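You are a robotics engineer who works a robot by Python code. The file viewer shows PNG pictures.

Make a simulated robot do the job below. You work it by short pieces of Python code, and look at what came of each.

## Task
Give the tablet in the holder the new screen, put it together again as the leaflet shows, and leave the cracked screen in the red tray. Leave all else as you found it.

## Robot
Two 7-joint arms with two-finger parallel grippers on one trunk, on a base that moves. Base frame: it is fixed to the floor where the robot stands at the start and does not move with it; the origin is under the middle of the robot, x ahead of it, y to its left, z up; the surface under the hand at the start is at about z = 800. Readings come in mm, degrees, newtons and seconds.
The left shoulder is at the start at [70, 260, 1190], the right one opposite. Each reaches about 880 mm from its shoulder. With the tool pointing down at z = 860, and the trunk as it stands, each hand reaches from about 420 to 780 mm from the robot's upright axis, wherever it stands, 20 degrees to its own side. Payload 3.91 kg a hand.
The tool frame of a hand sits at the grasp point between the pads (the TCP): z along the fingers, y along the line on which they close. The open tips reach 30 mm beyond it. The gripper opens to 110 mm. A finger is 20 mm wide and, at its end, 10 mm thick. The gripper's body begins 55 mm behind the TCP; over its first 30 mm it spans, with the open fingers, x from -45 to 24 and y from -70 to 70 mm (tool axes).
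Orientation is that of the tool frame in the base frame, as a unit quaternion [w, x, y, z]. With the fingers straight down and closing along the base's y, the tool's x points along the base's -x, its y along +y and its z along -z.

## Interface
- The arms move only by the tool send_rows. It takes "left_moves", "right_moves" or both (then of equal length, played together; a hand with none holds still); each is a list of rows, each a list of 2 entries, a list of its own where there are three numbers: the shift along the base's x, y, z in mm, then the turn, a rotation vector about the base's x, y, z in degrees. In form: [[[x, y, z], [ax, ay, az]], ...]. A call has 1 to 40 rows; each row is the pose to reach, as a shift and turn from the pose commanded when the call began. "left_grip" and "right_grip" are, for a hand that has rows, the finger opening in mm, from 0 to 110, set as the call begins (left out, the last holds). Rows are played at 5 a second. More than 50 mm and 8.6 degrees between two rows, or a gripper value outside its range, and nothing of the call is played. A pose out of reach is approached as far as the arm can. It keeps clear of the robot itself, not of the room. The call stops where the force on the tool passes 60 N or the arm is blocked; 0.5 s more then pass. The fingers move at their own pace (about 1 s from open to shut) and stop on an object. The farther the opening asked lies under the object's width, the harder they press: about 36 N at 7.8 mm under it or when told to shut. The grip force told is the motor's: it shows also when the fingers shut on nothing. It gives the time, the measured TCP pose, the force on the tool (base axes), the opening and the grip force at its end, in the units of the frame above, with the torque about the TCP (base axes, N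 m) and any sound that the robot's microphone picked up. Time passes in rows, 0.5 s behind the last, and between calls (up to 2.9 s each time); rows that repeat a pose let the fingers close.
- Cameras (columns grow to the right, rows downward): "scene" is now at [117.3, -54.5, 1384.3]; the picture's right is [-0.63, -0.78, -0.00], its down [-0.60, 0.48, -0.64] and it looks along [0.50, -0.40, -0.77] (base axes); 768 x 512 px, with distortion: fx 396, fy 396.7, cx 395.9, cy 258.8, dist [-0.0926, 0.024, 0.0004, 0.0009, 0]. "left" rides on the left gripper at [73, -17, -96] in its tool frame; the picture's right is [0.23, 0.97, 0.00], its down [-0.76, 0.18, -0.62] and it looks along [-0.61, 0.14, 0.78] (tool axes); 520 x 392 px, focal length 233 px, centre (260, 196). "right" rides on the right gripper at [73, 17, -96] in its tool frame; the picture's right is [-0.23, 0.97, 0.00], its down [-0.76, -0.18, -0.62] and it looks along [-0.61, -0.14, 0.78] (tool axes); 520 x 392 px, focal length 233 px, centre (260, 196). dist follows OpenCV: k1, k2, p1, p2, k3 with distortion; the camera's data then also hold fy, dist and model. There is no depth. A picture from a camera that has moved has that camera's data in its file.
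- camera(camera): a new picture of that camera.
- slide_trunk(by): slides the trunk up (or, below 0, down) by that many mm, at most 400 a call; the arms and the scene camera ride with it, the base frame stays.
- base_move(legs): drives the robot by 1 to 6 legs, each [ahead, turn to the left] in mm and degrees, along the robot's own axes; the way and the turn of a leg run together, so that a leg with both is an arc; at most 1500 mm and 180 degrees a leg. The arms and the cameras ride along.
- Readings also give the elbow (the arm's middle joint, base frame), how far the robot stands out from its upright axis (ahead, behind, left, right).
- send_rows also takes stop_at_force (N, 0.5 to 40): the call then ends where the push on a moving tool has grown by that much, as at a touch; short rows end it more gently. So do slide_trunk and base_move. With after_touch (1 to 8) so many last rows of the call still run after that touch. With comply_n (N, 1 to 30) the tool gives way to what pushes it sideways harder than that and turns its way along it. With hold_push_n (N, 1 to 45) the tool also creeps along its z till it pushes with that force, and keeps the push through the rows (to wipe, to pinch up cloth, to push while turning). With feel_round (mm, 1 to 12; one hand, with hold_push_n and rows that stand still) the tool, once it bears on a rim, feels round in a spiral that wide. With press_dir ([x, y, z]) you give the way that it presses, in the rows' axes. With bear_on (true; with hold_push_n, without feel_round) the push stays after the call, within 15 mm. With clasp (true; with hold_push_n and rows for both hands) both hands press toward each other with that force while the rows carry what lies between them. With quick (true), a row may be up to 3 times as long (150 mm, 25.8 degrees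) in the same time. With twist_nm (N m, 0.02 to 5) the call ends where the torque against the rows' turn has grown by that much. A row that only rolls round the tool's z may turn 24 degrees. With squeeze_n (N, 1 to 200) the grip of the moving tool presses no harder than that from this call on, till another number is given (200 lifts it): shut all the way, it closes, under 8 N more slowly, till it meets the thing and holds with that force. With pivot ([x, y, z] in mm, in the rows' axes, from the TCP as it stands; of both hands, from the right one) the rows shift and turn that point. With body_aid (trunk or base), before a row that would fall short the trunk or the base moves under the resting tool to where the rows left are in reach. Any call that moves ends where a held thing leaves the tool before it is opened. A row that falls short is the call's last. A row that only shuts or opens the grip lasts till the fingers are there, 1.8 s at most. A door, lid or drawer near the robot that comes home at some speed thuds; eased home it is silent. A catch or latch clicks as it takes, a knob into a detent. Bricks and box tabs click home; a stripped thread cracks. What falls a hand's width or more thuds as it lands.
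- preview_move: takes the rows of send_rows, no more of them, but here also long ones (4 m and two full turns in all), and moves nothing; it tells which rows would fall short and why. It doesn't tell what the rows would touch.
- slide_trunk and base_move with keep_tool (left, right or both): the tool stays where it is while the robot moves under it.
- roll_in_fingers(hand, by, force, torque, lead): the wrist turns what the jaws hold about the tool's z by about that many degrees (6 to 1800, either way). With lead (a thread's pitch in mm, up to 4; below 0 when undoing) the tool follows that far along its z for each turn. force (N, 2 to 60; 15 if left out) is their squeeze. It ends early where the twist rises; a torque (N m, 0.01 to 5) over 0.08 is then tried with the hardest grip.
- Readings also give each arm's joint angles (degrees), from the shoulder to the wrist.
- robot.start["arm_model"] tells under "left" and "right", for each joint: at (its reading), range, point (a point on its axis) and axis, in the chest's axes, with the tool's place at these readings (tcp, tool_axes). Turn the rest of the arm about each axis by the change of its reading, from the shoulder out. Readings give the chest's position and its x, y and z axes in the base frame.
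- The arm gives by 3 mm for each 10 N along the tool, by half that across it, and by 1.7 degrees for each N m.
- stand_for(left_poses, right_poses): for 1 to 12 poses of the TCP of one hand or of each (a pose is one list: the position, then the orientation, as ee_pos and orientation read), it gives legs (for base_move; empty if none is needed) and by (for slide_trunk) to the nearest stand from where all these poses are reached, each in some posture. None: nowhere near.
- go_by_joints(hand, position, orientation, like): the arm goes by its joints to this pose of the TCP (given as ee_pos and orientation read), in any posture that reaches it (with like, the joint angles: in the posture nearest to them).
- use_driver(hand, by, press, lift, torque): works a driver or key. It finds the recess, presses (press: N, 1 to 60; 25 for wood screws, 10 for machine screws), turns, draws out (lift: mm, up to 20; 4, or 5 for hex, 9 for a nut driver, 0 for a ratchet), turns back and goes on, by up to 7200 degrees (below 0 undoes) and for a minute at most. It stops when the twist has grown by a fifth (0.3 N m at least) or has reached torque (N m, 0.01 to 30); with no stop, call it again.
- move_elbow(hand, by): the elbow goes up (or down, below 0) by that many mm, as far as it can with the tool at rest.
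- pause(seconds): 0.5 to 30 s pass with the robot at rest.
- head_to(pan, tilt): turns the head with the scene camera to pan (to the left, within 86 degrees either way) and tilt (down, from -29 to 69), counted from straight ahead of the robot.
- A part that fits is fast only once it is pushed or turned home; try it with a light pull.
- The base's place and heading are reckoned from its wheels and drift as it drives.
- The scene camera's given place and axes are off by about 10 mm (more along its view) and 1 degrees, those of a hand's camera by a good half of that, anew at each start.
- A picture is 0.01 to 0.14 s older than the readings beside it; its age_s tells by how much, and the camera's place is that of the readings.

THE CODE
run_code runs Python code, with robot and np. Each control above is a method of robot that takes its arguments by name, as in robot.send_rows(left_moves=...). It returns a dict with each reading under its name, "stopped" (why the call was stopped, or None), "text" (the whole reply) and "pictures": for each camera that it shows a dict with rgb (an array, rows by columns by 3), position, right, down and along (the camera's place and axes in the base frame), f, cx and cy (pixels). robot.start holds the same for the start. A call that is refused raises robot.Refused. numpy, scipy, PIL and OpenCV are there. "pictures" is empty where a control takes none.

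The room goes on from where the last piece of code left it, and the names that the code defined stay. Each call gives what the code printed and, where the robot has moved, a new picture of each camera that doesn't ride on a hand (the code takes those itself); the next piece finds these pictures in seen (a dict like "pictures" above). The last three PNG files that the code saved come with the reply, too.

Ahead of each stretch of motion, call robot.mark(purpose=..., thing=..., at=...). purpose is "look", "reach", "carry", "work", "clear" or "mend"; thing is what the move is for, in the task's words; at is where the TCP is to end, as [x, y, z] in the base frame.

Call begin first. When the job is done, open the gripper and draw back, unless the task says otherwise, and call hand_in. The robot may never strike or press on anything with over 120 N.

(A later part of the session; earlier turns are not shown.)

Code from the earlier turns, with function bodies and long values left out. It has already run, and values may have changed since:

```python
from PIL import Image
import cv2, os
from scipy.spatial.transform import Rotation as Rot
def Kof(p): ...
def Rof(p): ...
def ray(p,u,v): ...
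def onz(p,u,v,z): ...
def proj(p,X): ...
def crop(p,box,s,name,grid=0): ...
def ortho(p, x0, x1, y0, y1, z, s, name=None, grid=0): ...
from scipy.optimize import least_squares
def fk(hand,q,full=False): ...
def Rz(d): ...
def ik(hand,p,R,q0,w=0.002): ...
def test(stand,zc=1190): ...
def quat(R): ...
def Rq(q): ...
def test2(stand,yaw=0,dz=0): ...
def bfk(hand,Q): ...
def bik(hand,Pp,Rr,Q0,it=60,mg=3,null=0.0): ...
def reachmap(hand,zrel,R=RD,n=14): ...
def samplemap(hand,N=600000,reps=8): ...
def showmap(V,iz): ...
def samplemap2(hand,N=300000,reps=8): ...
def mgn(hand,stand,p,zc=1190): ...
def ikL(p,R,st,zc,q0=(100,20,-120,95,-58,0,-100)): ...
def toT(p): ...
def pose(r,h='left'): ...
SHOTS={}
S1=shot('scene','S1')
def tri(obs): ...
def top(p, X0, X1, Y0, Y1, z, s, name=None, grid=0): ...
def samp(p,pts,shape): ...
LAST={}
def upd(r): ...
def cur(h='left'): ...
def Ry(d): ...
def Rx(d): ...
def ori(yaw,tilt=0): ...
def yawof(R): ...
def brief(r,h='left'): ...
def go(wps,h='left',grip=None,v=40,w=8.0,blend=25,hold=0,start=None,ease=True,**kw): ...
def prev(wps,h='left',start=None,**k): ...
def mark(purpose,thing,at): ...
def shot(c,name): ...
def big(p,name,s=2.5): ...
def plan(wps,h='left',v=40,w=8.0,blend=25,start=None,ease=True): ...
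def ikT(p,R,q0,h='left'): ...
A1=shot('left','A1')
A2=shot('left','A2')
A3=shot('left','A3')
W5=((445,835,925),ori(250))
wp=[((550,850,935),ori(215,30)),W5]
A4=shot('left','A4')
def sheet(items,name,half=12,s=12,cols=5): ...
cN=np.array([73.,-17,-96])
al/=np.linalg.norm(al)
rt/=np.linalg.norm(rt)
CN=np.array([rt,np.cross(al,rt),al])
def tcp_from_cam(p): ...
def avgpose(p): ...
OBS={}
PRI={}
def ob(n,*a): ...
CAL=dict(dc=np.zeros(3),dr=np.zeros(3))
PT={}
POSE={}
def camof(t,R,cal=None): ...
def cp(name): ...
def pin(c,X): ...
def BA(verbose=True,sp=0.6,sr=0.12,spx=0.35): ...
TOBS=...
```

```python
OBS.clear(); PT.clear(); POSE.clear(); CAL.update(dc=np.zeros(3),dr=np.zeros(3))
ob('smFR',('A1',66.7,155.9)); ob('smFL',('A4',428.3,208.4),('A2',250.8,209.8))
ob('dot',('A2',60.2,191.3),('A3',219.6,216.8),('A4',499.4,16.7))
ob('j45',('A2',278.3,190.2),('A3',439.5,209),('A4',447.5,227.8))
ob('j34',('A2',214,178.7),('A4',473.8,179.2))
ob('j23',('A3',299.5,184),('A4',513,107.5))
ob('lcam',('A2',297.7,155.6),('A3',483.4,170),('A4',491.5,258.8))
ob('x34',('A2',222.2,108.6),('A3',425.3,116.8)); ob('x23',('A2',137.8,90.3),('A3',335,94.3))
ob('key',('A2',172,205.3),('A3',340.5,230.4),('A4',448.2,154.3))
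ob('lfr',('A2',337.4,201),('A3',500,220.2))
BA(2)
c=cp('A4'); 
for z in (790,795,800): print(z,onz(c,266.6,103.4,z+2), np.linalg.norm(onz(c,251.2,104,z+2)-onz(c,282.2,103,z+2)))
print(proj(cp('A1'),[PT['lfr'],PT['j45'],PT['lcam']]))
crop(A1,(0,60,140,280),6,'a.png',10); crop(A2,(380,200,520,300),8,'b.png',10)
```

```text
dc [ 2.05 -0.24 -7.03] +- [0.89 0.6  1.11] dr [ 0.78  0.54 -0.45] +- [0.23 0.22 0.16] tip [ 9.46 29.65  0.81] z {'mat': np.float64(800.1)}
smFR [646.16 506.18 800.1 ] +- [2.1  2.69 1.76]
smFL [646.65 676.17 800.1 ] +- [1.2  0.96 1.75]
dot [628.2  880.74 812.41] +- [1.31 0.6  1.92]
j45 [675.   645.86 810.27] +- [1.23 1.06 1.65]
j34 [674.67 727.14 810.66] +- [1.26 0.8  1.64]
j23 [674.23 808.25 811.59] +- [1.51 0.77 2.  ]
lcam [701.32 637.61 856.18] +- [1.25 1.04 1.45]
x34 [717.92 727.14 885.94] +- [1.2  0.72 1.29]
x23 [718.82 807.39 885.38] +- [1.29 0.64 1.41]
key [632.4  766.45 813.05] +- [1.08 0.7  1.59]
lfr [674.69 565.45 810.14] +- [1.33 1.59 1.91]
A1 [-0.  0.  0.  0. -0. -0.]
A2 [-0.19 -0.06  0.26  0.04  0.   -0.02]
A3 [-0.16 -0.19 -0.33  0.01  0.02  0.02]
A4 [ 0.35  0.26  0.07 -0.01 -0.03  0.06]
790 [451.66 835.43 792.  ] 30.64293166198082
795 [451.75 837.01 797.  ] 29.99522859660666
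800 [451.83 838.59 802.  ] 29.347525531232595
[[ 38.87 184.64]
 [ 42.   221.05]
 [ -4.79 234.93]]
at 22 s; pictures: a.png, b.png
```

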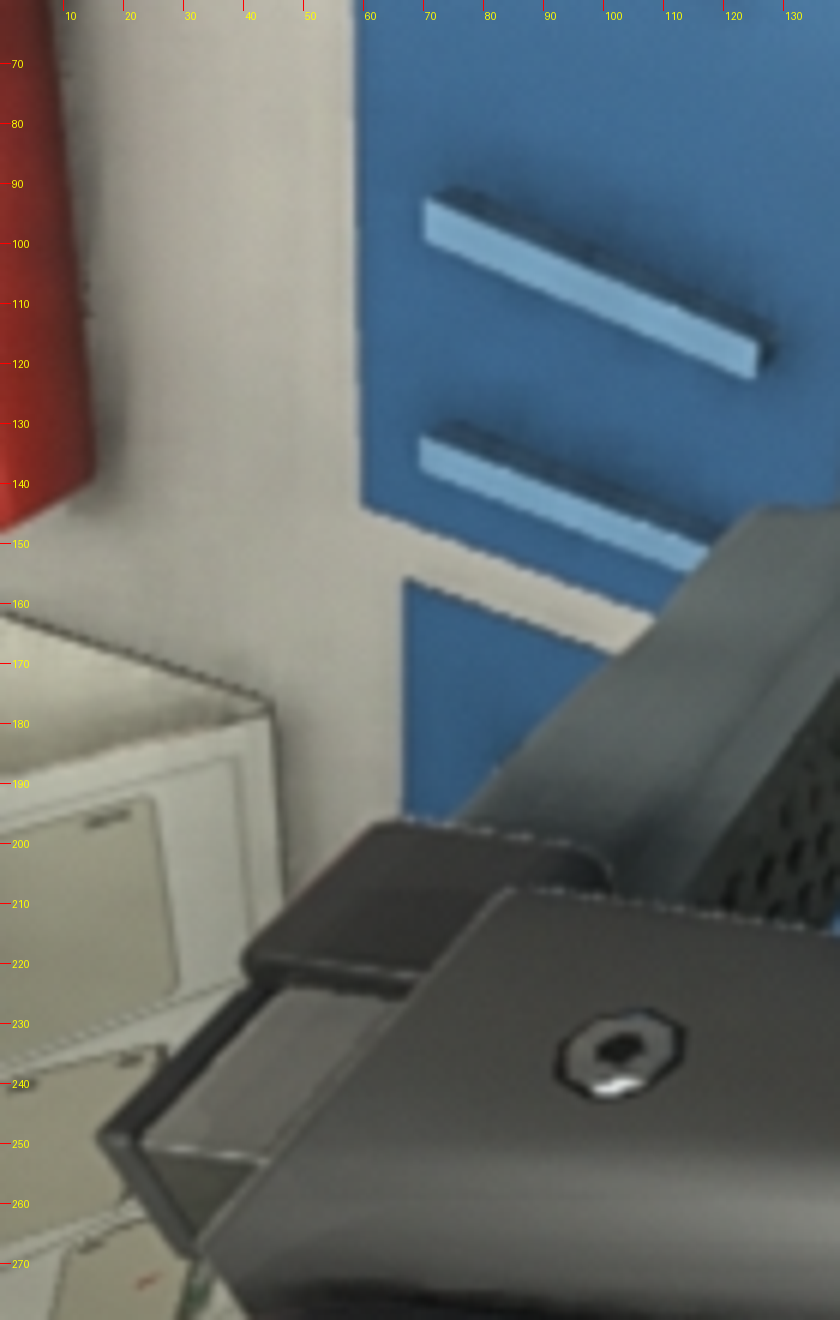

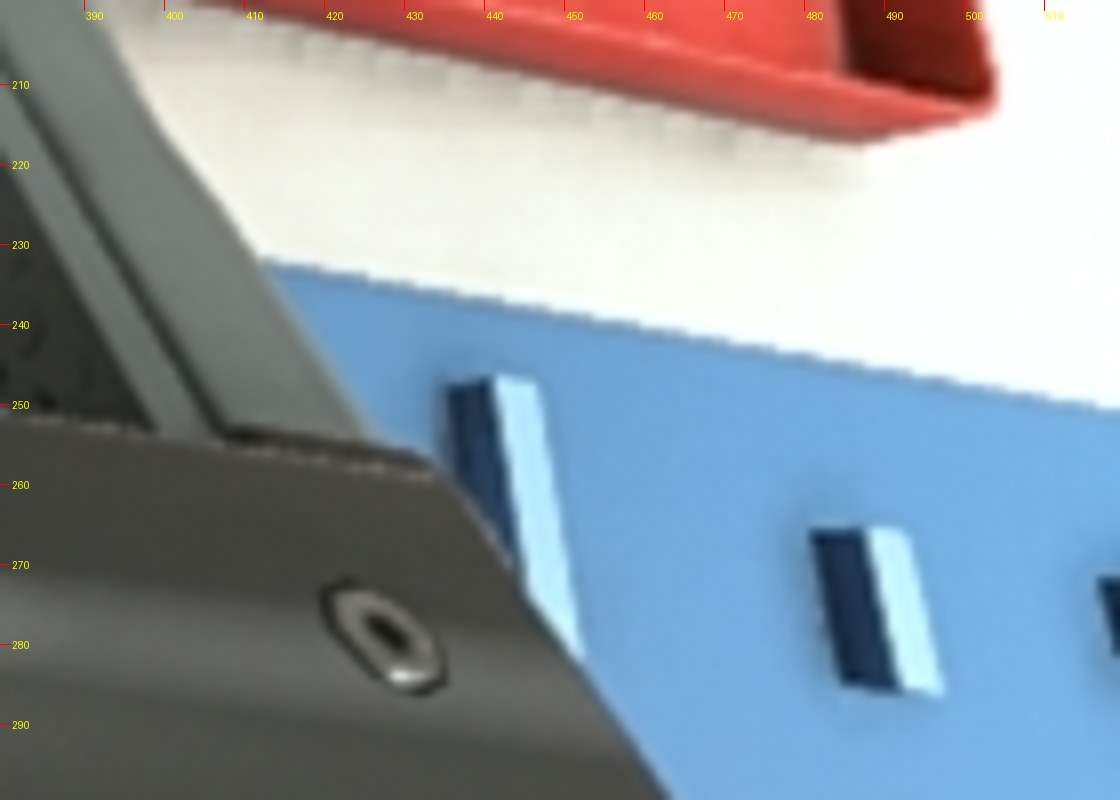

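```python
ob('lfr',('A1',39.0,185.6))
ob('r2a',('A1',70.3,99.4),('A2',441,246.2)); ob('r2b',('A1',70.4,92.4),('A2',446.3,246.8))
BA(1); print(PT['r2a'],PT['r2b'],PT['smFL'])
c=cp('A4'); ZT=PT['smFL'][2]-1
b=onz(c,266.7,103.4,ZT+2); print(b)
for z in (835,840,845,850,855): 
    a=onz(c,267.3,116.6,z); print(z,a,np.linalg.norm(onz(c,257.2,116.6,z)-onz(c,277.4,116.6,z)))
for n,(u,v) in dict(b1=(257.6,193.6),b2=(284.3,191.2),b3=(286.3,211)).items(): print(n,onz(c,u,v,ZT+2))
for z in (835,840,845,850): print(z,onz(c,273.2,224.5,z),onz(c,262.3,217.5,z),onz(c,283,216,z))
crop(S1,(140,210,220,280),14,'a.png',10)
```

```text
dc [ 2.1  -0.28 -7.1 ] +- [0.69 0.41 0.8 ] dr [ 0.78  0.54 -0.47] +- [0.2  0.12 0.12] tip [ 9.48 29.64  0.83] z {'mat': np.float64(800.54)}
[636.93 417.05 810.12] [637.01 409.   810.12] [646.46 676.37 800.54]
[451.97 838.41 801.54]
835 [451.8 838.2 835. ] 16.930327252497325
840 [451.9  840.05 840.  ] 16.493159813806088
845 [452.01 841.91 845.  ] 16.055992375114908
850 [452.11 843.77 850.  ] 15.618824936423726
855 [452.22 845.63 855.  ] 15.181657497732559
b1 [428.13 731.12 801.54]
b2 [461.32 730.55 801.54]
b3 [461.67 696.98 801.54]
835 [444.03 708.59 835.  ] [432.67 721.77 835.  ] [456.56 721.06 835.  ]
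840 [444.34 713.8  840.  ] [433.27 726.64 840.  ] [456.55 725.94 840.  ]
845 [444.64 719.   845.  ] [433.87 731.5  845.  ] [456.53 730.83 845.  ]
850 [444.95 724.21 850.  ] [434.46 736.37 850.  ] [456.51 735.71 850.  ]
at 22 s; pictures: a.png
```

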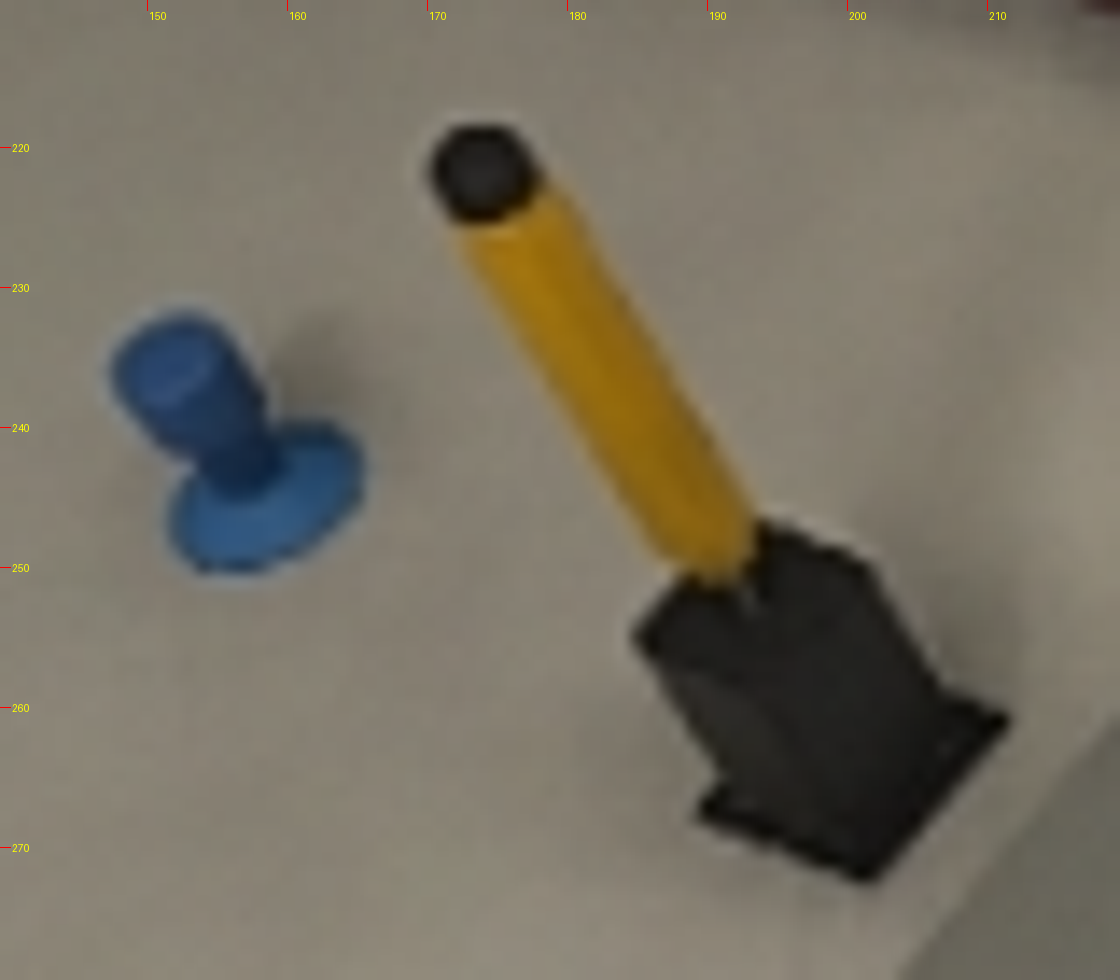

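```python
CMD={'left':POSE['A4']}
LOG=[]
def mv(wps,h='left',grip=None,v=40,w=8.0,blend=25,hold=0,ease=True,quiet=False,**kw):
    rows=plan(wps,h,v,w,blend,CMD[h],ease); rows+=[rows[-1]]*hold
    a={h+'_moves':rows}
    if grip is not None: a[h+'_grip']=grip
    r=upd(robot.send_rows(**a,**kw))
    Rl=CMD[h][1]
    for w_ in wps:
        if len(w_)>1 and w_[1] is not None: Rl=w_[1]
    if r['stopped'] or any(k in kw for k in ('hold_push_n','comply_n')): CMD[h]=(pose(r,h)[0],Rl); print('(cmd reset from reading)')
    else: CMD[h]=(np.array(wps[-1][0],float),Rl)
    LOG.append((CMD[h],{k:v_ for k,v_ in r.items() if k!='pictures'}))
    if not quiet: brief(r,h); print('   meas-cmd',pose(r,h)[0]-CMD[h][0],np.degrees(Rot.from_matrix(pose(r,h)[1]@CMD[h][1].T).as_rotvec()))
    return r
def rel(d,h='left',**kw): return mv([(CMD[h][0]+np.array(d,float),)],h,**kw)
def grip(g,h='left',n=1,**kw):
    r=upd(robot.send_rows(**{h+'_moves':[[[0,0,0],[0,0,0]]]*n,h+'_grip':g},**kw)); brief(r,h); return r
def pv(wps,h='left',**k): prev(wps,h,start=CMD[h],**k)
def shot(c,name):
    r=robot.camera(camera=c); p=toT(r['pictures'][c]); p['cam']=c
    if c!='scene':
        p['tcp'],p['R']=cur(c); p['grip']=LAST[c+'_grip_width']; p['cmd']=CMD.get(c)
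        if c=='left':
            a,Ra=tcp_from_cam(p); print(name,'camTCP-cmd',a-CMD[c][0],np.degrees(Rot.from_matrix(Ra@CMD[c][1].T).as_rotvec()))
    SHOTS[name]=p; return p
CUP0=np.array([452.0,838.4,800])
mark('reach','suction cup',(452,838.4,844))
r=mv([((452,838.4,885),ori(250)),((452,838.4,844),)],grip=36,v=25,blend=15)
A5=shot('left','A5'); crop(A5,(170,60,350,250),6,'a.png',10)
```

```text
t=23.5 left T=[452.29 839.14 844.2 ] yaw=249.9 z=[0.001, -0.004, -1.0] F=[ 0.22 -0.45 -0.6 ] M=[-0.05, 0.02, -0.03] w=36.0 gf=0.0 q=[82.5, 70.4, -120.4, 55.4, -56.6, 18.2, -26.7] stop=None
   left joints allow a turn about the tool's z of: [150.0, -220.0]
   meas-cmd [0.29 0.74 0.2 ] [-0.25 -0.05 -0.13]
A5 camTCP-cmd [ 0.62 -1.14 -1.62] [-0.22 -0.07 -0.12]
at 24 s; pictures: scene, a.png
```

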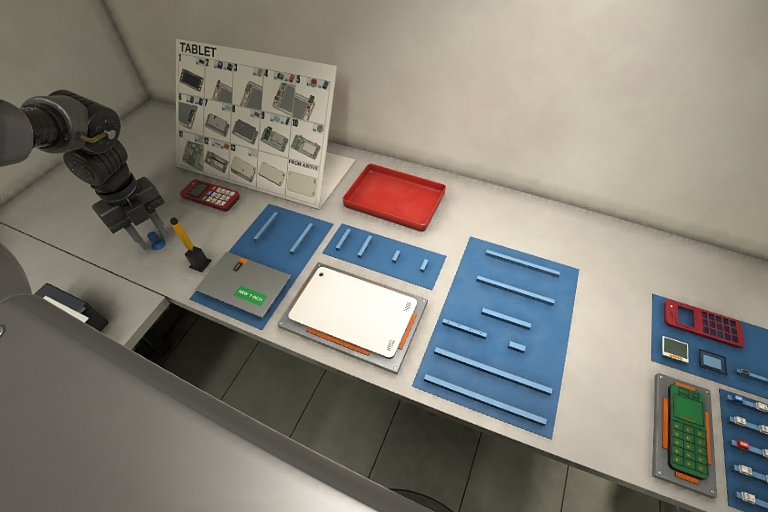

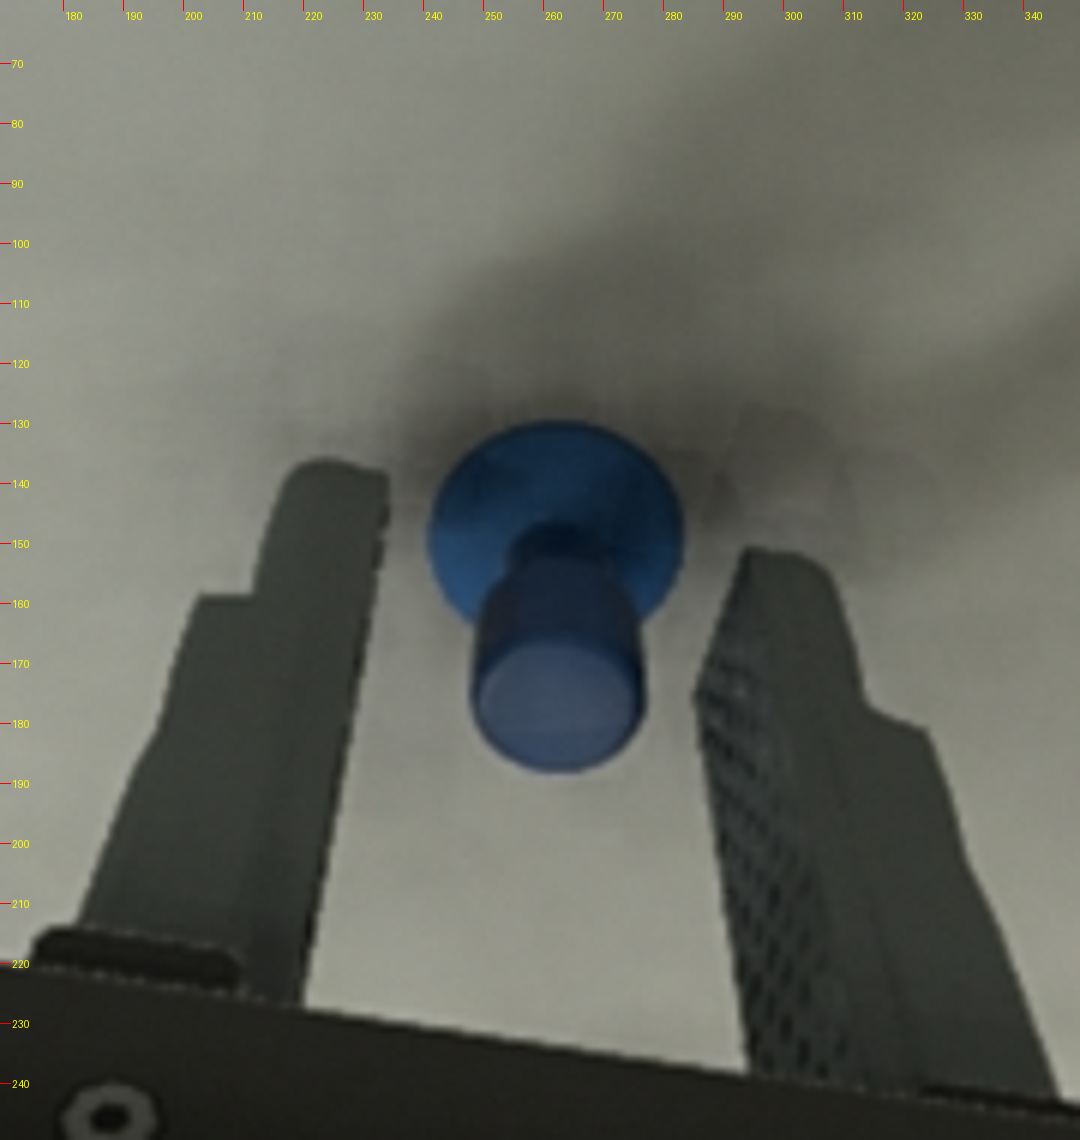

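```python
TOBS+=[(1,-1,36,234.4,138.3),(1,1,36,293.5,150.4),(-1,1,36,284.9,175)]
def c0(): return camof(np.zeros(3),np.eye(3))
def circ(c,r,n=60): 
    a=np.linspace(0,2*np.pi,n); return np.array(c)+np.stack([r*np.cos(a),r*np.sin(a),0*a],1)
def over(c,rgb,polys,box,s,name,col=(255,0,0),grid=10):
    from PIL import ImageDraw
    im=crop(rgb,box,s,name,grid); d=ImageDraw.Draw(im)
    for P_ in polys:
        uv=(proj(c,P_)-[box[0],box[1]]+0.5)*s
        if len(uv)==1: x,y=uv[0]; d.line([(x-6,y),(x+6,y)],fill=col); d.line([(x,y-6),(x,y+6)],fill=col)
        else: d.line([tuple(a) for a in uv],fill=col)
    im.save(name)
print(onz(c0(),262,149.6,42.5),onz(c0(),262.5,177.3,8.3))
over(c0(),A5['rgb'],[circ((0,0,42.5),14.8),circ((0,0,8.3),8.5)],(220,115,310,200),10,'a.png')
r=grip(0,n=2)
A6=shot('left','A6'); over(c0(),A6['rgb'],[circ((0,0,42.5),14.8),circ((0,0,8.3),8.5)],(220,115,310,200),10,'b.png')
```

```text
[-0.83  0.92 42.5 ] [-0.37  0.89  8.3 ]
t=24.5 left T=[452.41 839.22 843.9 ] yaw=249.9 z=[0.001, -0.004, -1.0] F=[ 1.08 -0.22 -0.1 ] M=[-0.04, -0.03, 0.02] w=16.4 gf=35.5 q=[82.5, 70.4, -120.3, 55.3, -56.6, 18.2, -26.6] stop=None
   left joints allow a turn about the tool's z of: [150.0, -220.0]
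A6 camTCP-cmd [ 0.8  -1.17 -1.93] [-0.21 -0.06 -0.12]
at 25 s; pictures: scene, a.png, b.png
```

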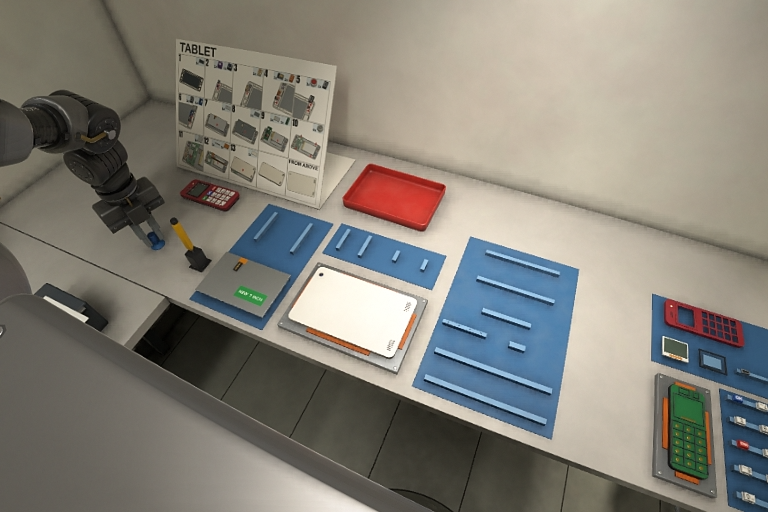

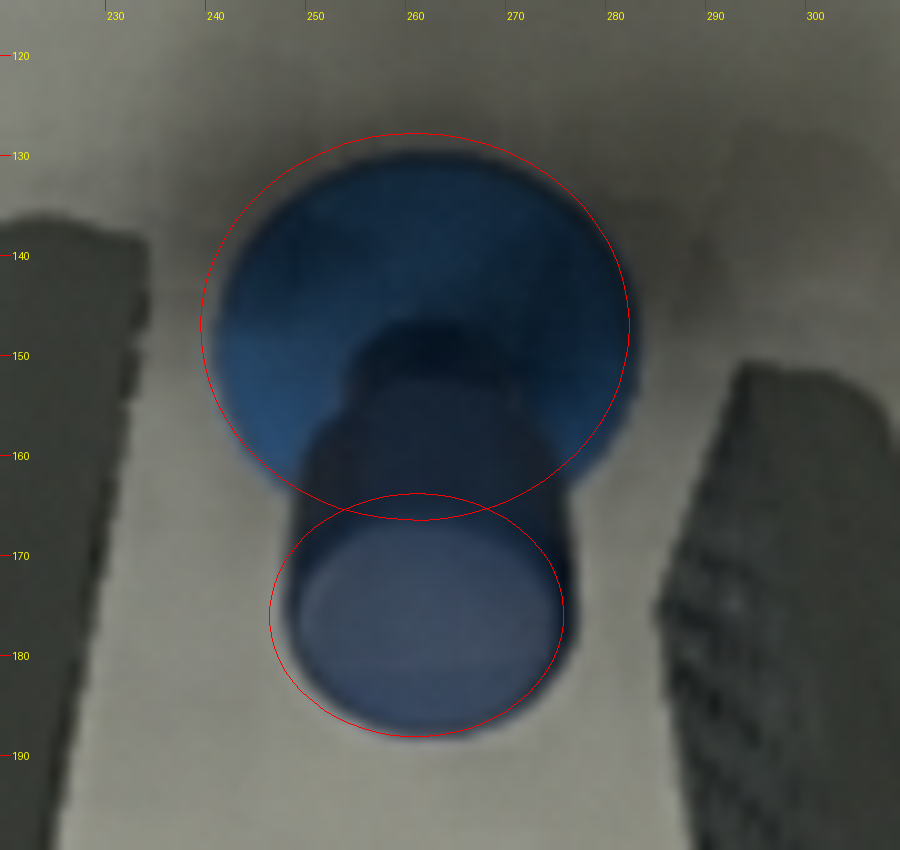

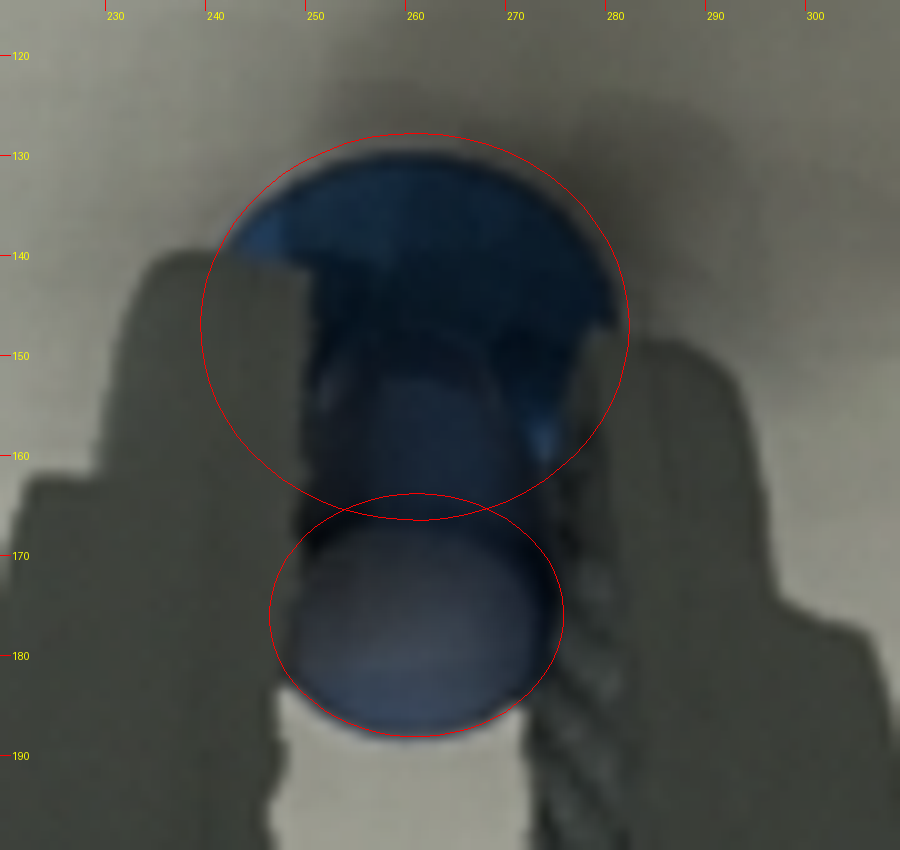

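```python
mark('carry','suction cup',(452,838.4,854))
r=rel((0,0,10),v=5,ease=False,stop_at_force=12)
if not r['stopped']:
    W=((500,740,960),ori(262))
    mark('carry','suction cup',W[0])
    r=mv([((460,835,920),ori(252)),W])
    A7=shot('left','A7'); big(A7,'a.png',3)
```

```text
t=25.3 left T=[451.82 838.32 852.7 ] yaw=249.9 z=[0.001, -0.004, -1.0] F=[ 0.16  0.27 -0.3 ] M=[0.01, -0.0, 0.03] w=16.4 gf=36.5 q=[84.4, 71.1, -120.2, 56.2, -58.5, 17.5, -27.3] stop=None
   left joints allow a turn about the tool's z of: [150.0, -210.0]
   meas-cmd [-0.18 -0.08 -1.3 ] [-0.25 -0.05 -0.13]
t=27.0 left T=[499.65 740.35 959.7 ] yaw=262.1 z=[-0.001, -0.008, -1.0] F=[1.06 0.71 0.1 ] M=[-0.01, 0.0, 0.0] w=16.4 gf=36.3 q=[97.7, 71.4, -110.2, 76.0, -78.0, 6.0, -0.7] stop=None
   left joints allow a turn about the tool's z of: [180.0, -170.0]
   meas-cmd [-0.35  0.35 -0.3 ] [-0.45  0.08  0.14]
A7 camTCP-cmd [-0.   -0.55 -3.48] [-0.48  0.1   0.03]
at 27 s; pictures: scene, a.png
```

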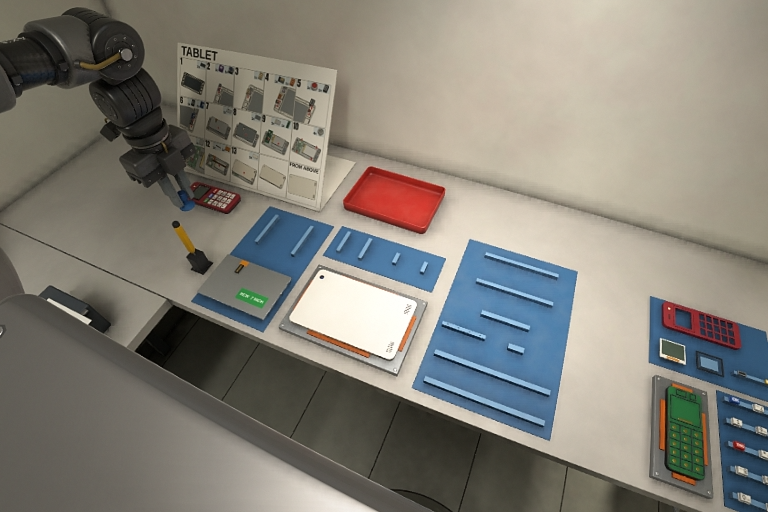

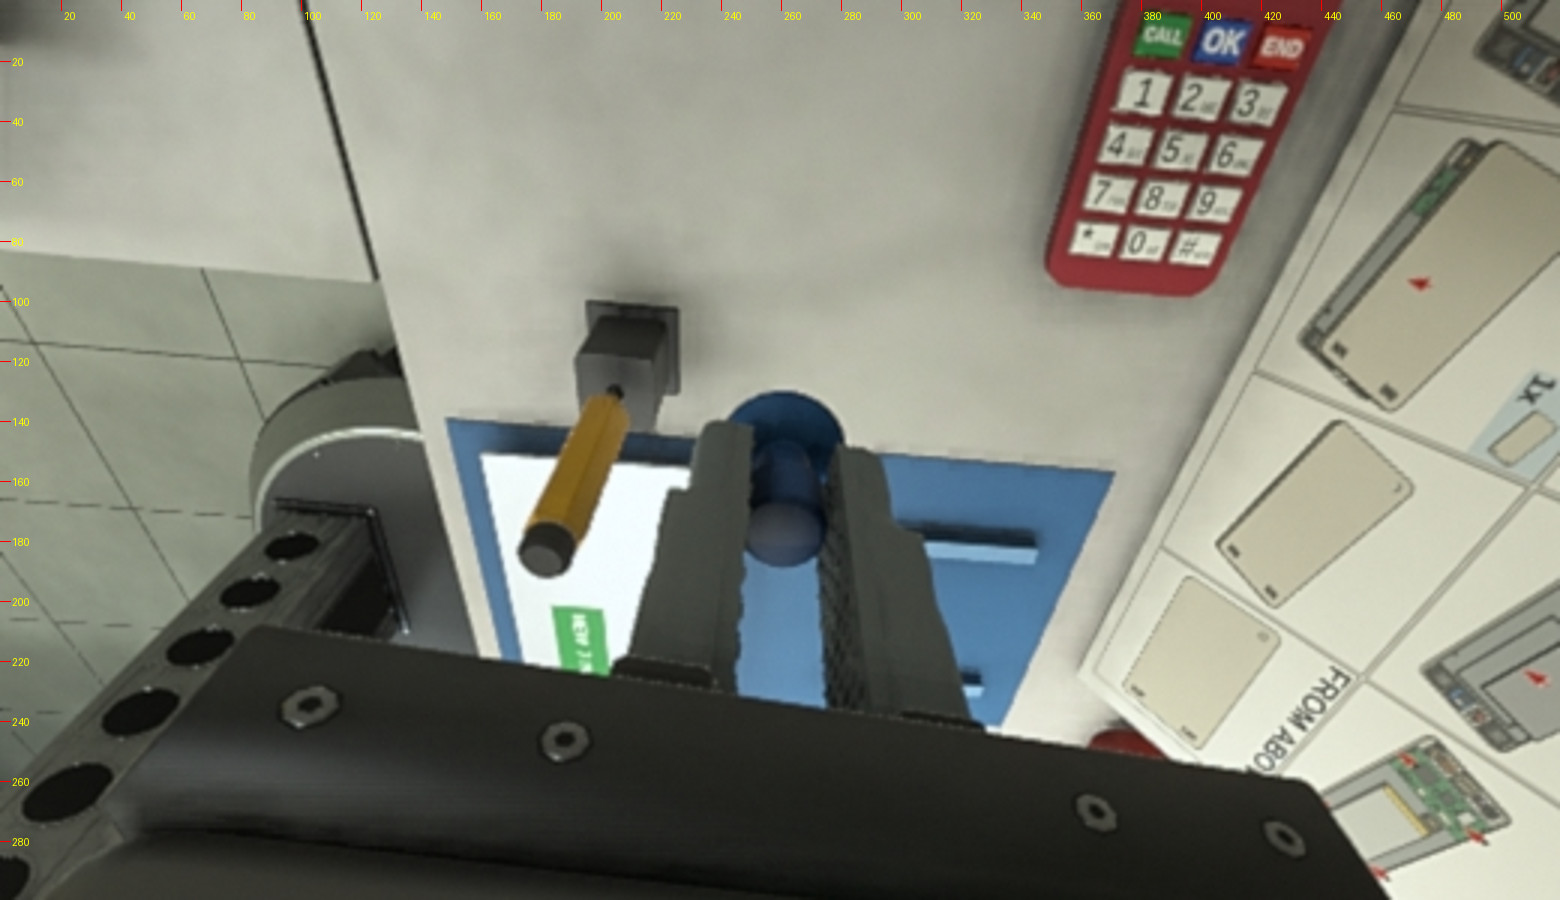

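```python
c=cp('A7')
names=['smFL','key','j45','j34','j23','lcam','lfr','x34']
ob('b1',('A4',257.6,193.6),('A7',195.2,99.7)); ob('b2',('A4',284.3,191.2),('A7',225.8,101.8)); ob('b3',('A4',286.3,211),('A7',226,130.5))
it=[(A7,*proj(c,PT[n])[0],n) for n in names]+[(A7,148.4,138.6,'smNL'),(A7,195.2,99.7),(A7,225.8,101.8),(A7,226,130.5),(A7,160.3,150.5),(A7,204.4,129.7),(A7,181,185.5)]
sheet(it,'a.png')
crop(A7,(160,90,240,200),10,'b.png',10)
```

```text
at 27 s; pictures: a.png, b.png
```

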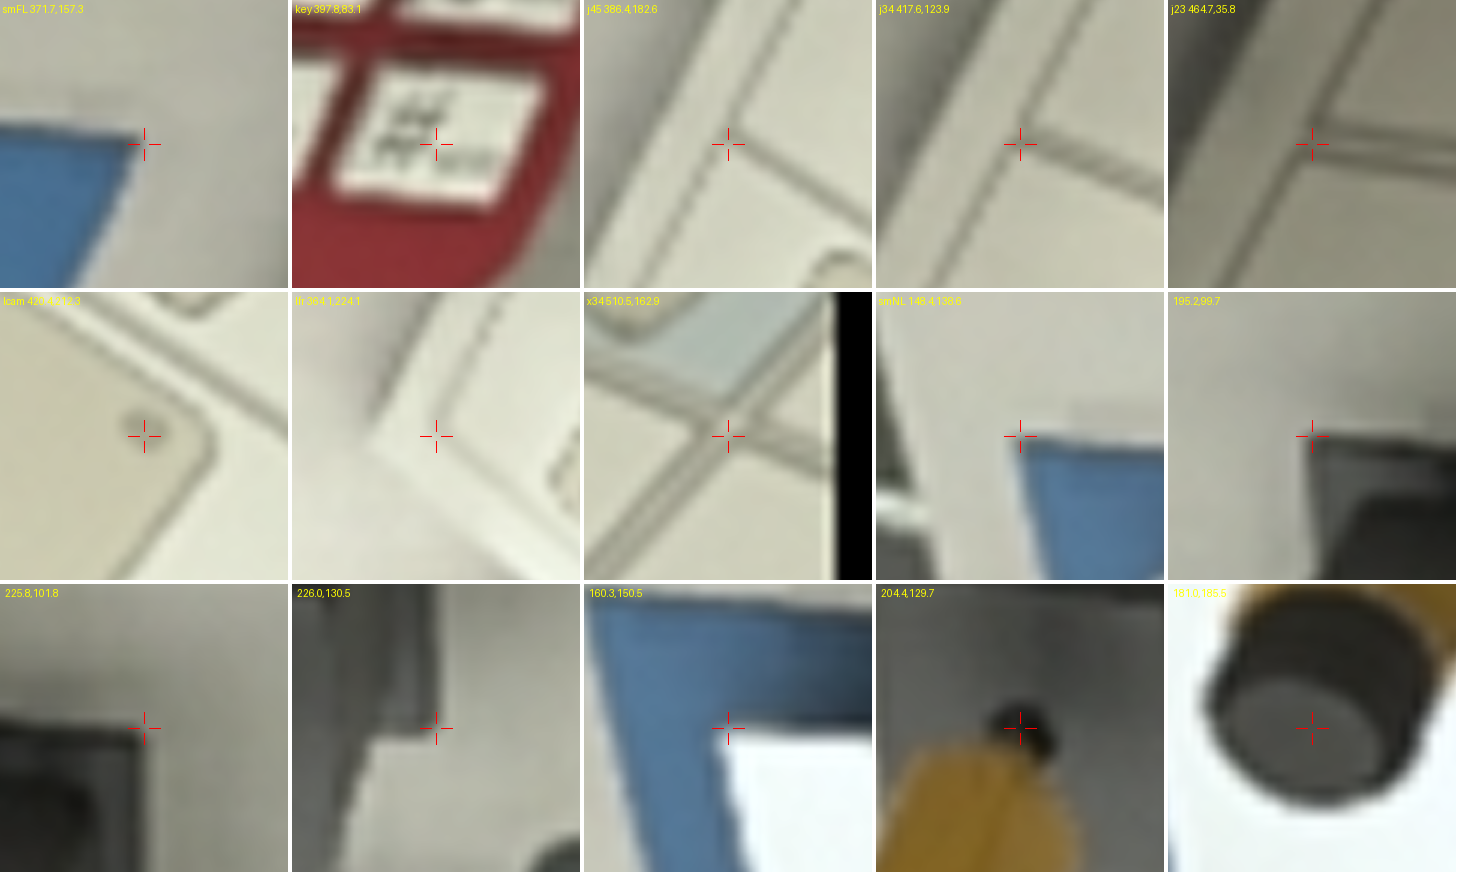

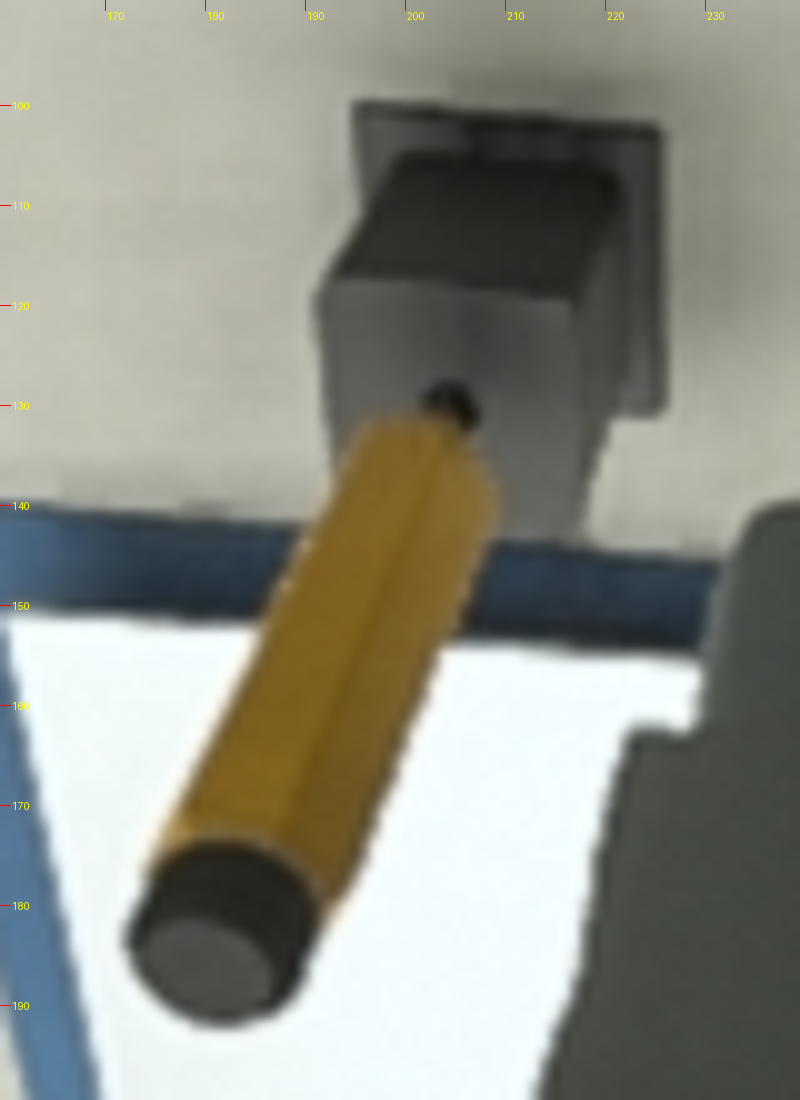

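```python
ob('smFL',('A7',371.3,156.6)); ob('key',('A7',398,82.4)); ob('j45',('A7',386.7,181.9)); ob('j34',('A7',417.8,123.4)); ob('j23',('A7',464.5,35.8)); ob('lcam',('A7',420.5,211.8)); ob('lfr',('A7',364.3,223.5)); ob('x34',('A7',510.9,161.8))
ob('b1',('A7',194.7,99.5)); ob('b2',('A7',226,101.8)); ob('b3',('A7',226.2,131.2)); ob('smNL',('A7',147.8,138.8)); PRI['smNL']='mat'
ob('hole',('A4',273.2,224.5),('A7',204.6,130.2))
BA(2)
for s_ in ('A4','A7'): print(s_,POSE[s_][0]-SHOTS[s_]['tcp'],POSE[s_][0]-tcp_from_cam(SHOTS[s_])[0])
print(POSE['A7'][0]-SHOTS['A7']['cmd'][0])
top(cp('A1'),360,560,230,500,818,4,'a.png',20)
```

```text
dc [ 2.06 -0.24 -7.19] +- [0.58 0.33 0.71] dr [ 0.76  0.56 -0.47] +- [0.17 0.1  0.12] tip [ 9.54 29.62  0.87] z {'mat': np.float64(800.22)}
smFR [646.12 505.66 800.22] +- [0.98 1.53 1.33]
smFL [646.33 676.56 800.22] +- [0.81 0.73 1.32]
dot [627.97 880.8  813.01] +- [0.86 0.52 1.24]
j45 [674.8  646.37 810.56] +- [0.81 0.81 1.17]
j34 [674.45 727.47 811.03] +- [0.89 0.61 1.19]
j23 [674.64 808.07 811.19] +- [1.01 0.54 1.3 ]
lcam [701.13 637.91 856.32] +- [0.82 0.82 1.  ]
x34 [717.61 727.61 886.27] +- [0.85 0.61 0.88]
x23 [718.46 807.62 885.75] +- [0.96 0.56 0.96]
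key [632.24 766.78 813.45] +- [0.71 0.51 1.11]
lfr [674.39 566.22 810.56] +- [0.72 0.89 1.1 ]
r2a [637.04 417.12 809.89] +- [0.7  0.93 1.05]
r2b [637.12 409.06 809.89] +- [0.71 0.93 1.06]
b1 [428.07 729.75 799.48] +- [0.67 1.11 2.08]
b2 [461.85 730.3  800.67] +- [0.56 1.06 2.01]
b3 [461.88 696.29 800.45] +- [0.56 1.36 2.15]
smNL [366.87 678.72 800.22] +- [0.94 1.03 1.33]
hole [444.73 713.58 839.33] +- [0.58 1.18 1.8 ]
A1 [-0.05 -0.05 -0.08 -0.01  0.02 -0.01]
A2 [-0.23  0.2   0.19  0.05  0.01  0.  ]
A3 [-0.09 -0.16 -0.37  0.01  0.03  0.02]
A4 [ 0.68  0.23 -0.23 -0.01 -0.03  0.05]
A7 [-0.26 -0.23  0.5  -0.   -0.02 -0.  ]
A4 [ 1.07  0.25 -1.35] [0.29 0.21 0.89]
A7 [-0.09 -0.67 -1.09] [-0.44  0.22  2.09]
[-0.44 -0.33 -1.39]
at 27 s; pictures: a.png
```

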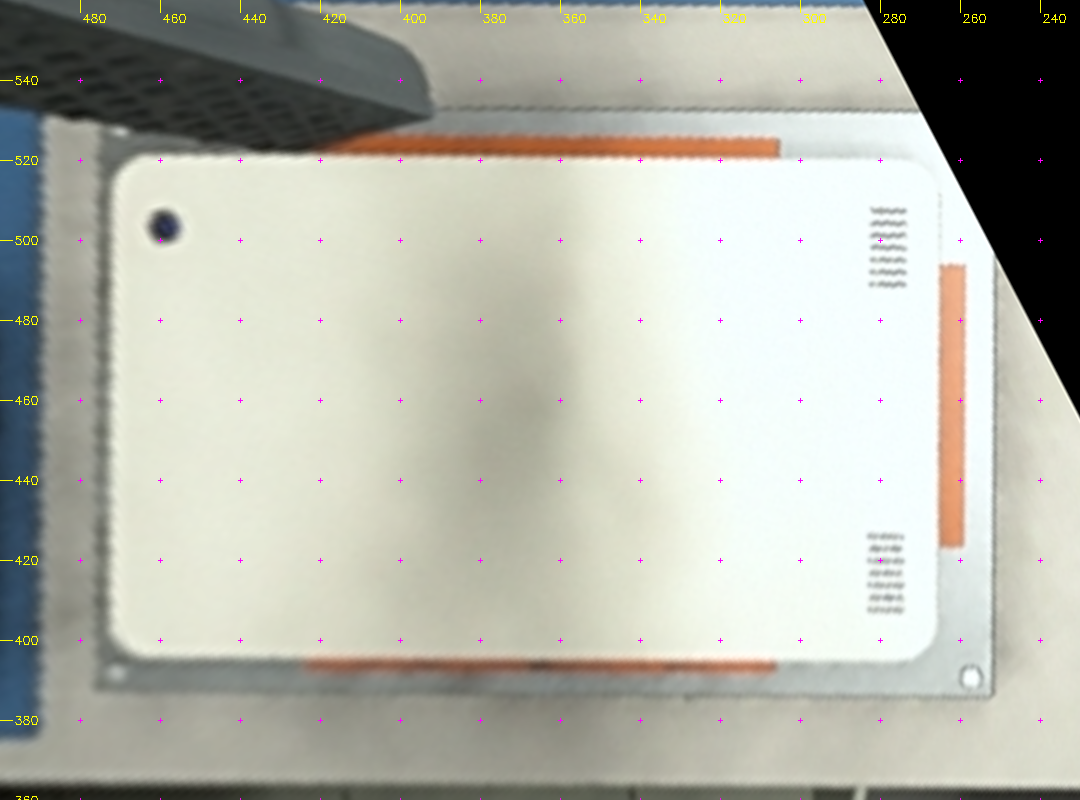

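```python
W=((458,369,905),ori(167))
wp=[((500,620,955),ori(235)),W]
pv(wp)
mark('reach','back cover',W[0])
r=mv(wp)
B1=shot('left','B1'); big(B1,'a.png',3); top(cp('B1'),360,560,230,520,818,4,'b.png',20)
```

```text
14 rows
every row is in reach
t=30.3 left T=[458.24 369.27 904.3 ] yaw=167.1 z=[-0.001, 0.002, -1.0] F=[0.86 0.24 0.5 ] M=[0.0, 0.01, 0.01] w=16.4 gf=35.8 q=[91.7, 38.7, -113.1, 121.5, -70.4, -10.1, -19.8] stop=None
   left joints allow a turn about the tool's z of: [150.0, -190.0]
   meas-cmd [ 0.24  0.27 -0.7 ] [0.1  0.06 0.08]
B1 camTCP-cmd [-0.67 -0.7  -2.62] [0.1  0.06 0.03]
at 30 s; pictures: scene, a.png, b.png
```

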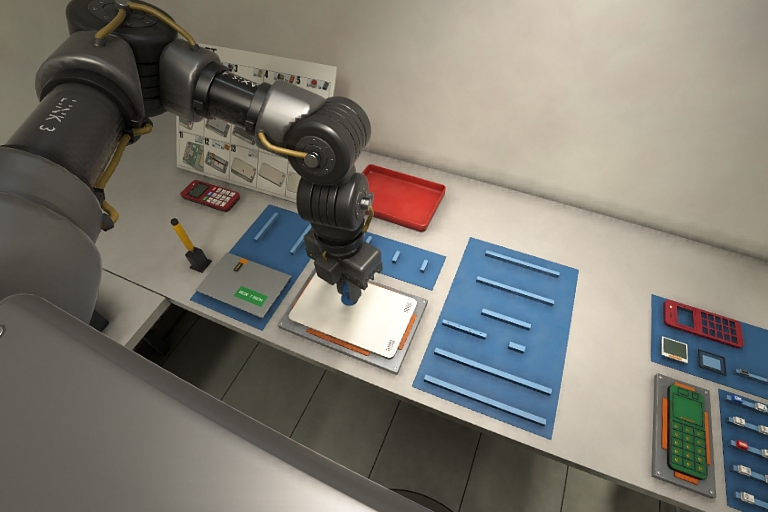

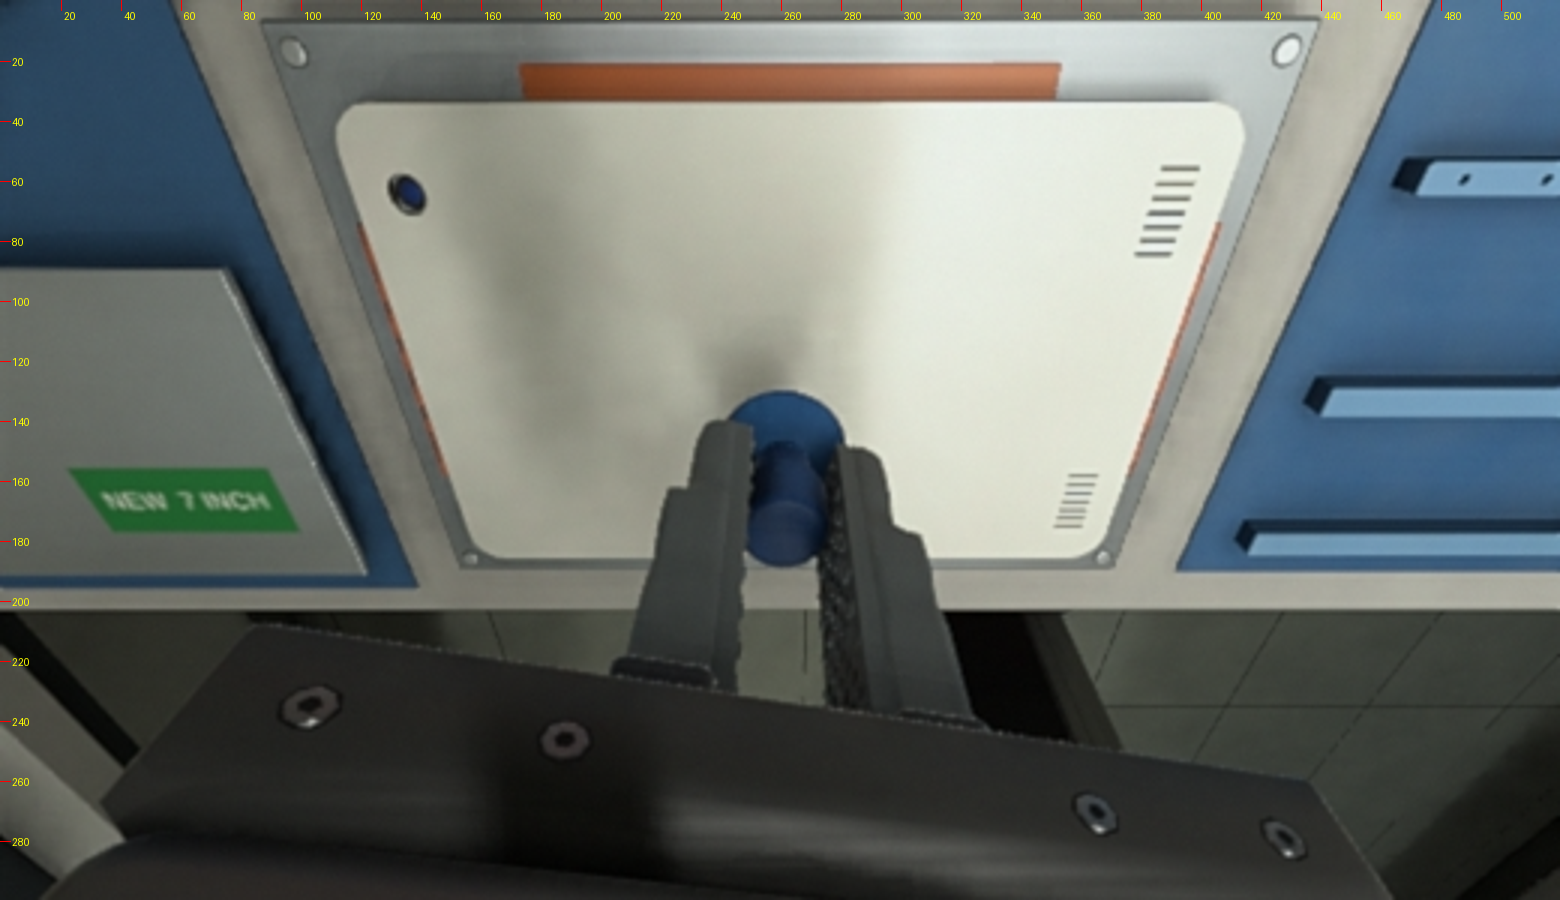

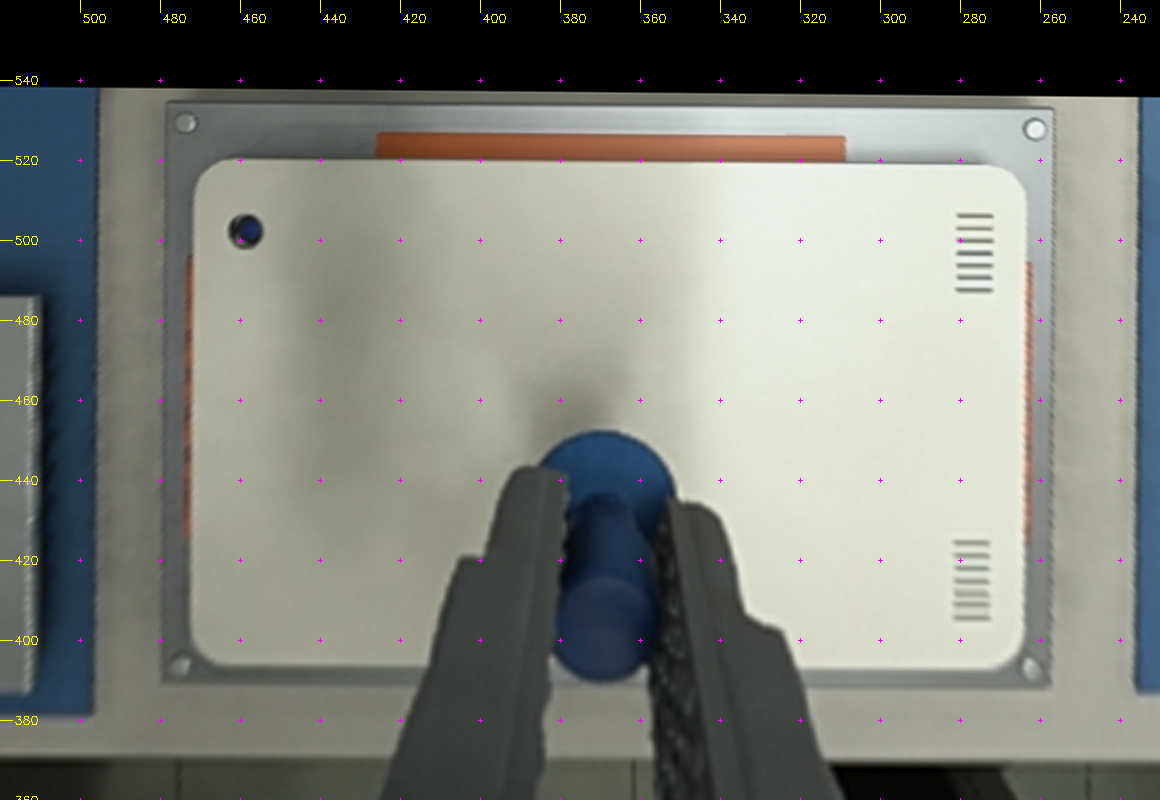

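```python
def blob(p,u,v,r=4,dark=True,it=3):
    g=p['rgb'].astype(float).mean(2)
    for _ in range(it):
        x0,y0=int(round(u)),int(round(v)); R_=int(np.ceil(r))+2
        ys,xs=np.mgrid[y0-R_:y0+R_+1,x0-R_:x0+R_+1]; ys=np.clip(ys,0,g.shape[0]-1); xs=np.clip(xs,0,g.shape[1]-1)
        a=g[ys,xs]; d=np.hypot(xs-u,ys-v); bg=np.median(a[(d>r-0.5)&(d<r+1.5)])
        w=np.clip((bg-a) if dark else (a-bg),0,None)*(d<=r); w=np.clip(w-0.25*w.max(),0,None)
        u,v=(w*xs).sum()/w.sum(),(w*ys).sum()/w.sum()
    return u,v
it=[(B1,97.3,16.8,'hFL'),(B1,428.6,16.2,'hFR'),(B1,156.3,185.5,'hNL'),(B1,367.5,184.8,'hNR'),(B1,391.8,189.7,'bmNL'),(B1,138.8,195,'smNR'),(B1,488,59,'h1'),(B1,515.2,59,'h2'),(B1,135.2,63.8,'lens'),(B1,353.3,20.3,'oFR'),
(A1,350,71.7,'hNR'),(A1,252.3,213.2,'hNL'),(A1,383,41.3,'bmNL'),(A1,254.3,224,'smNR'),(A1,180,178.7,'lens'),(A1,201,48.8,'oFR'),(A1,254.5,12,'oRF'),(A1,321.5,55.5,'oRN'),(B1,406.5,73.8,'oRF'),(B1,377,157.8,'oRN')]
sheet(it,'a.png')
```

```text
at 30 s; pictures: a.png
```

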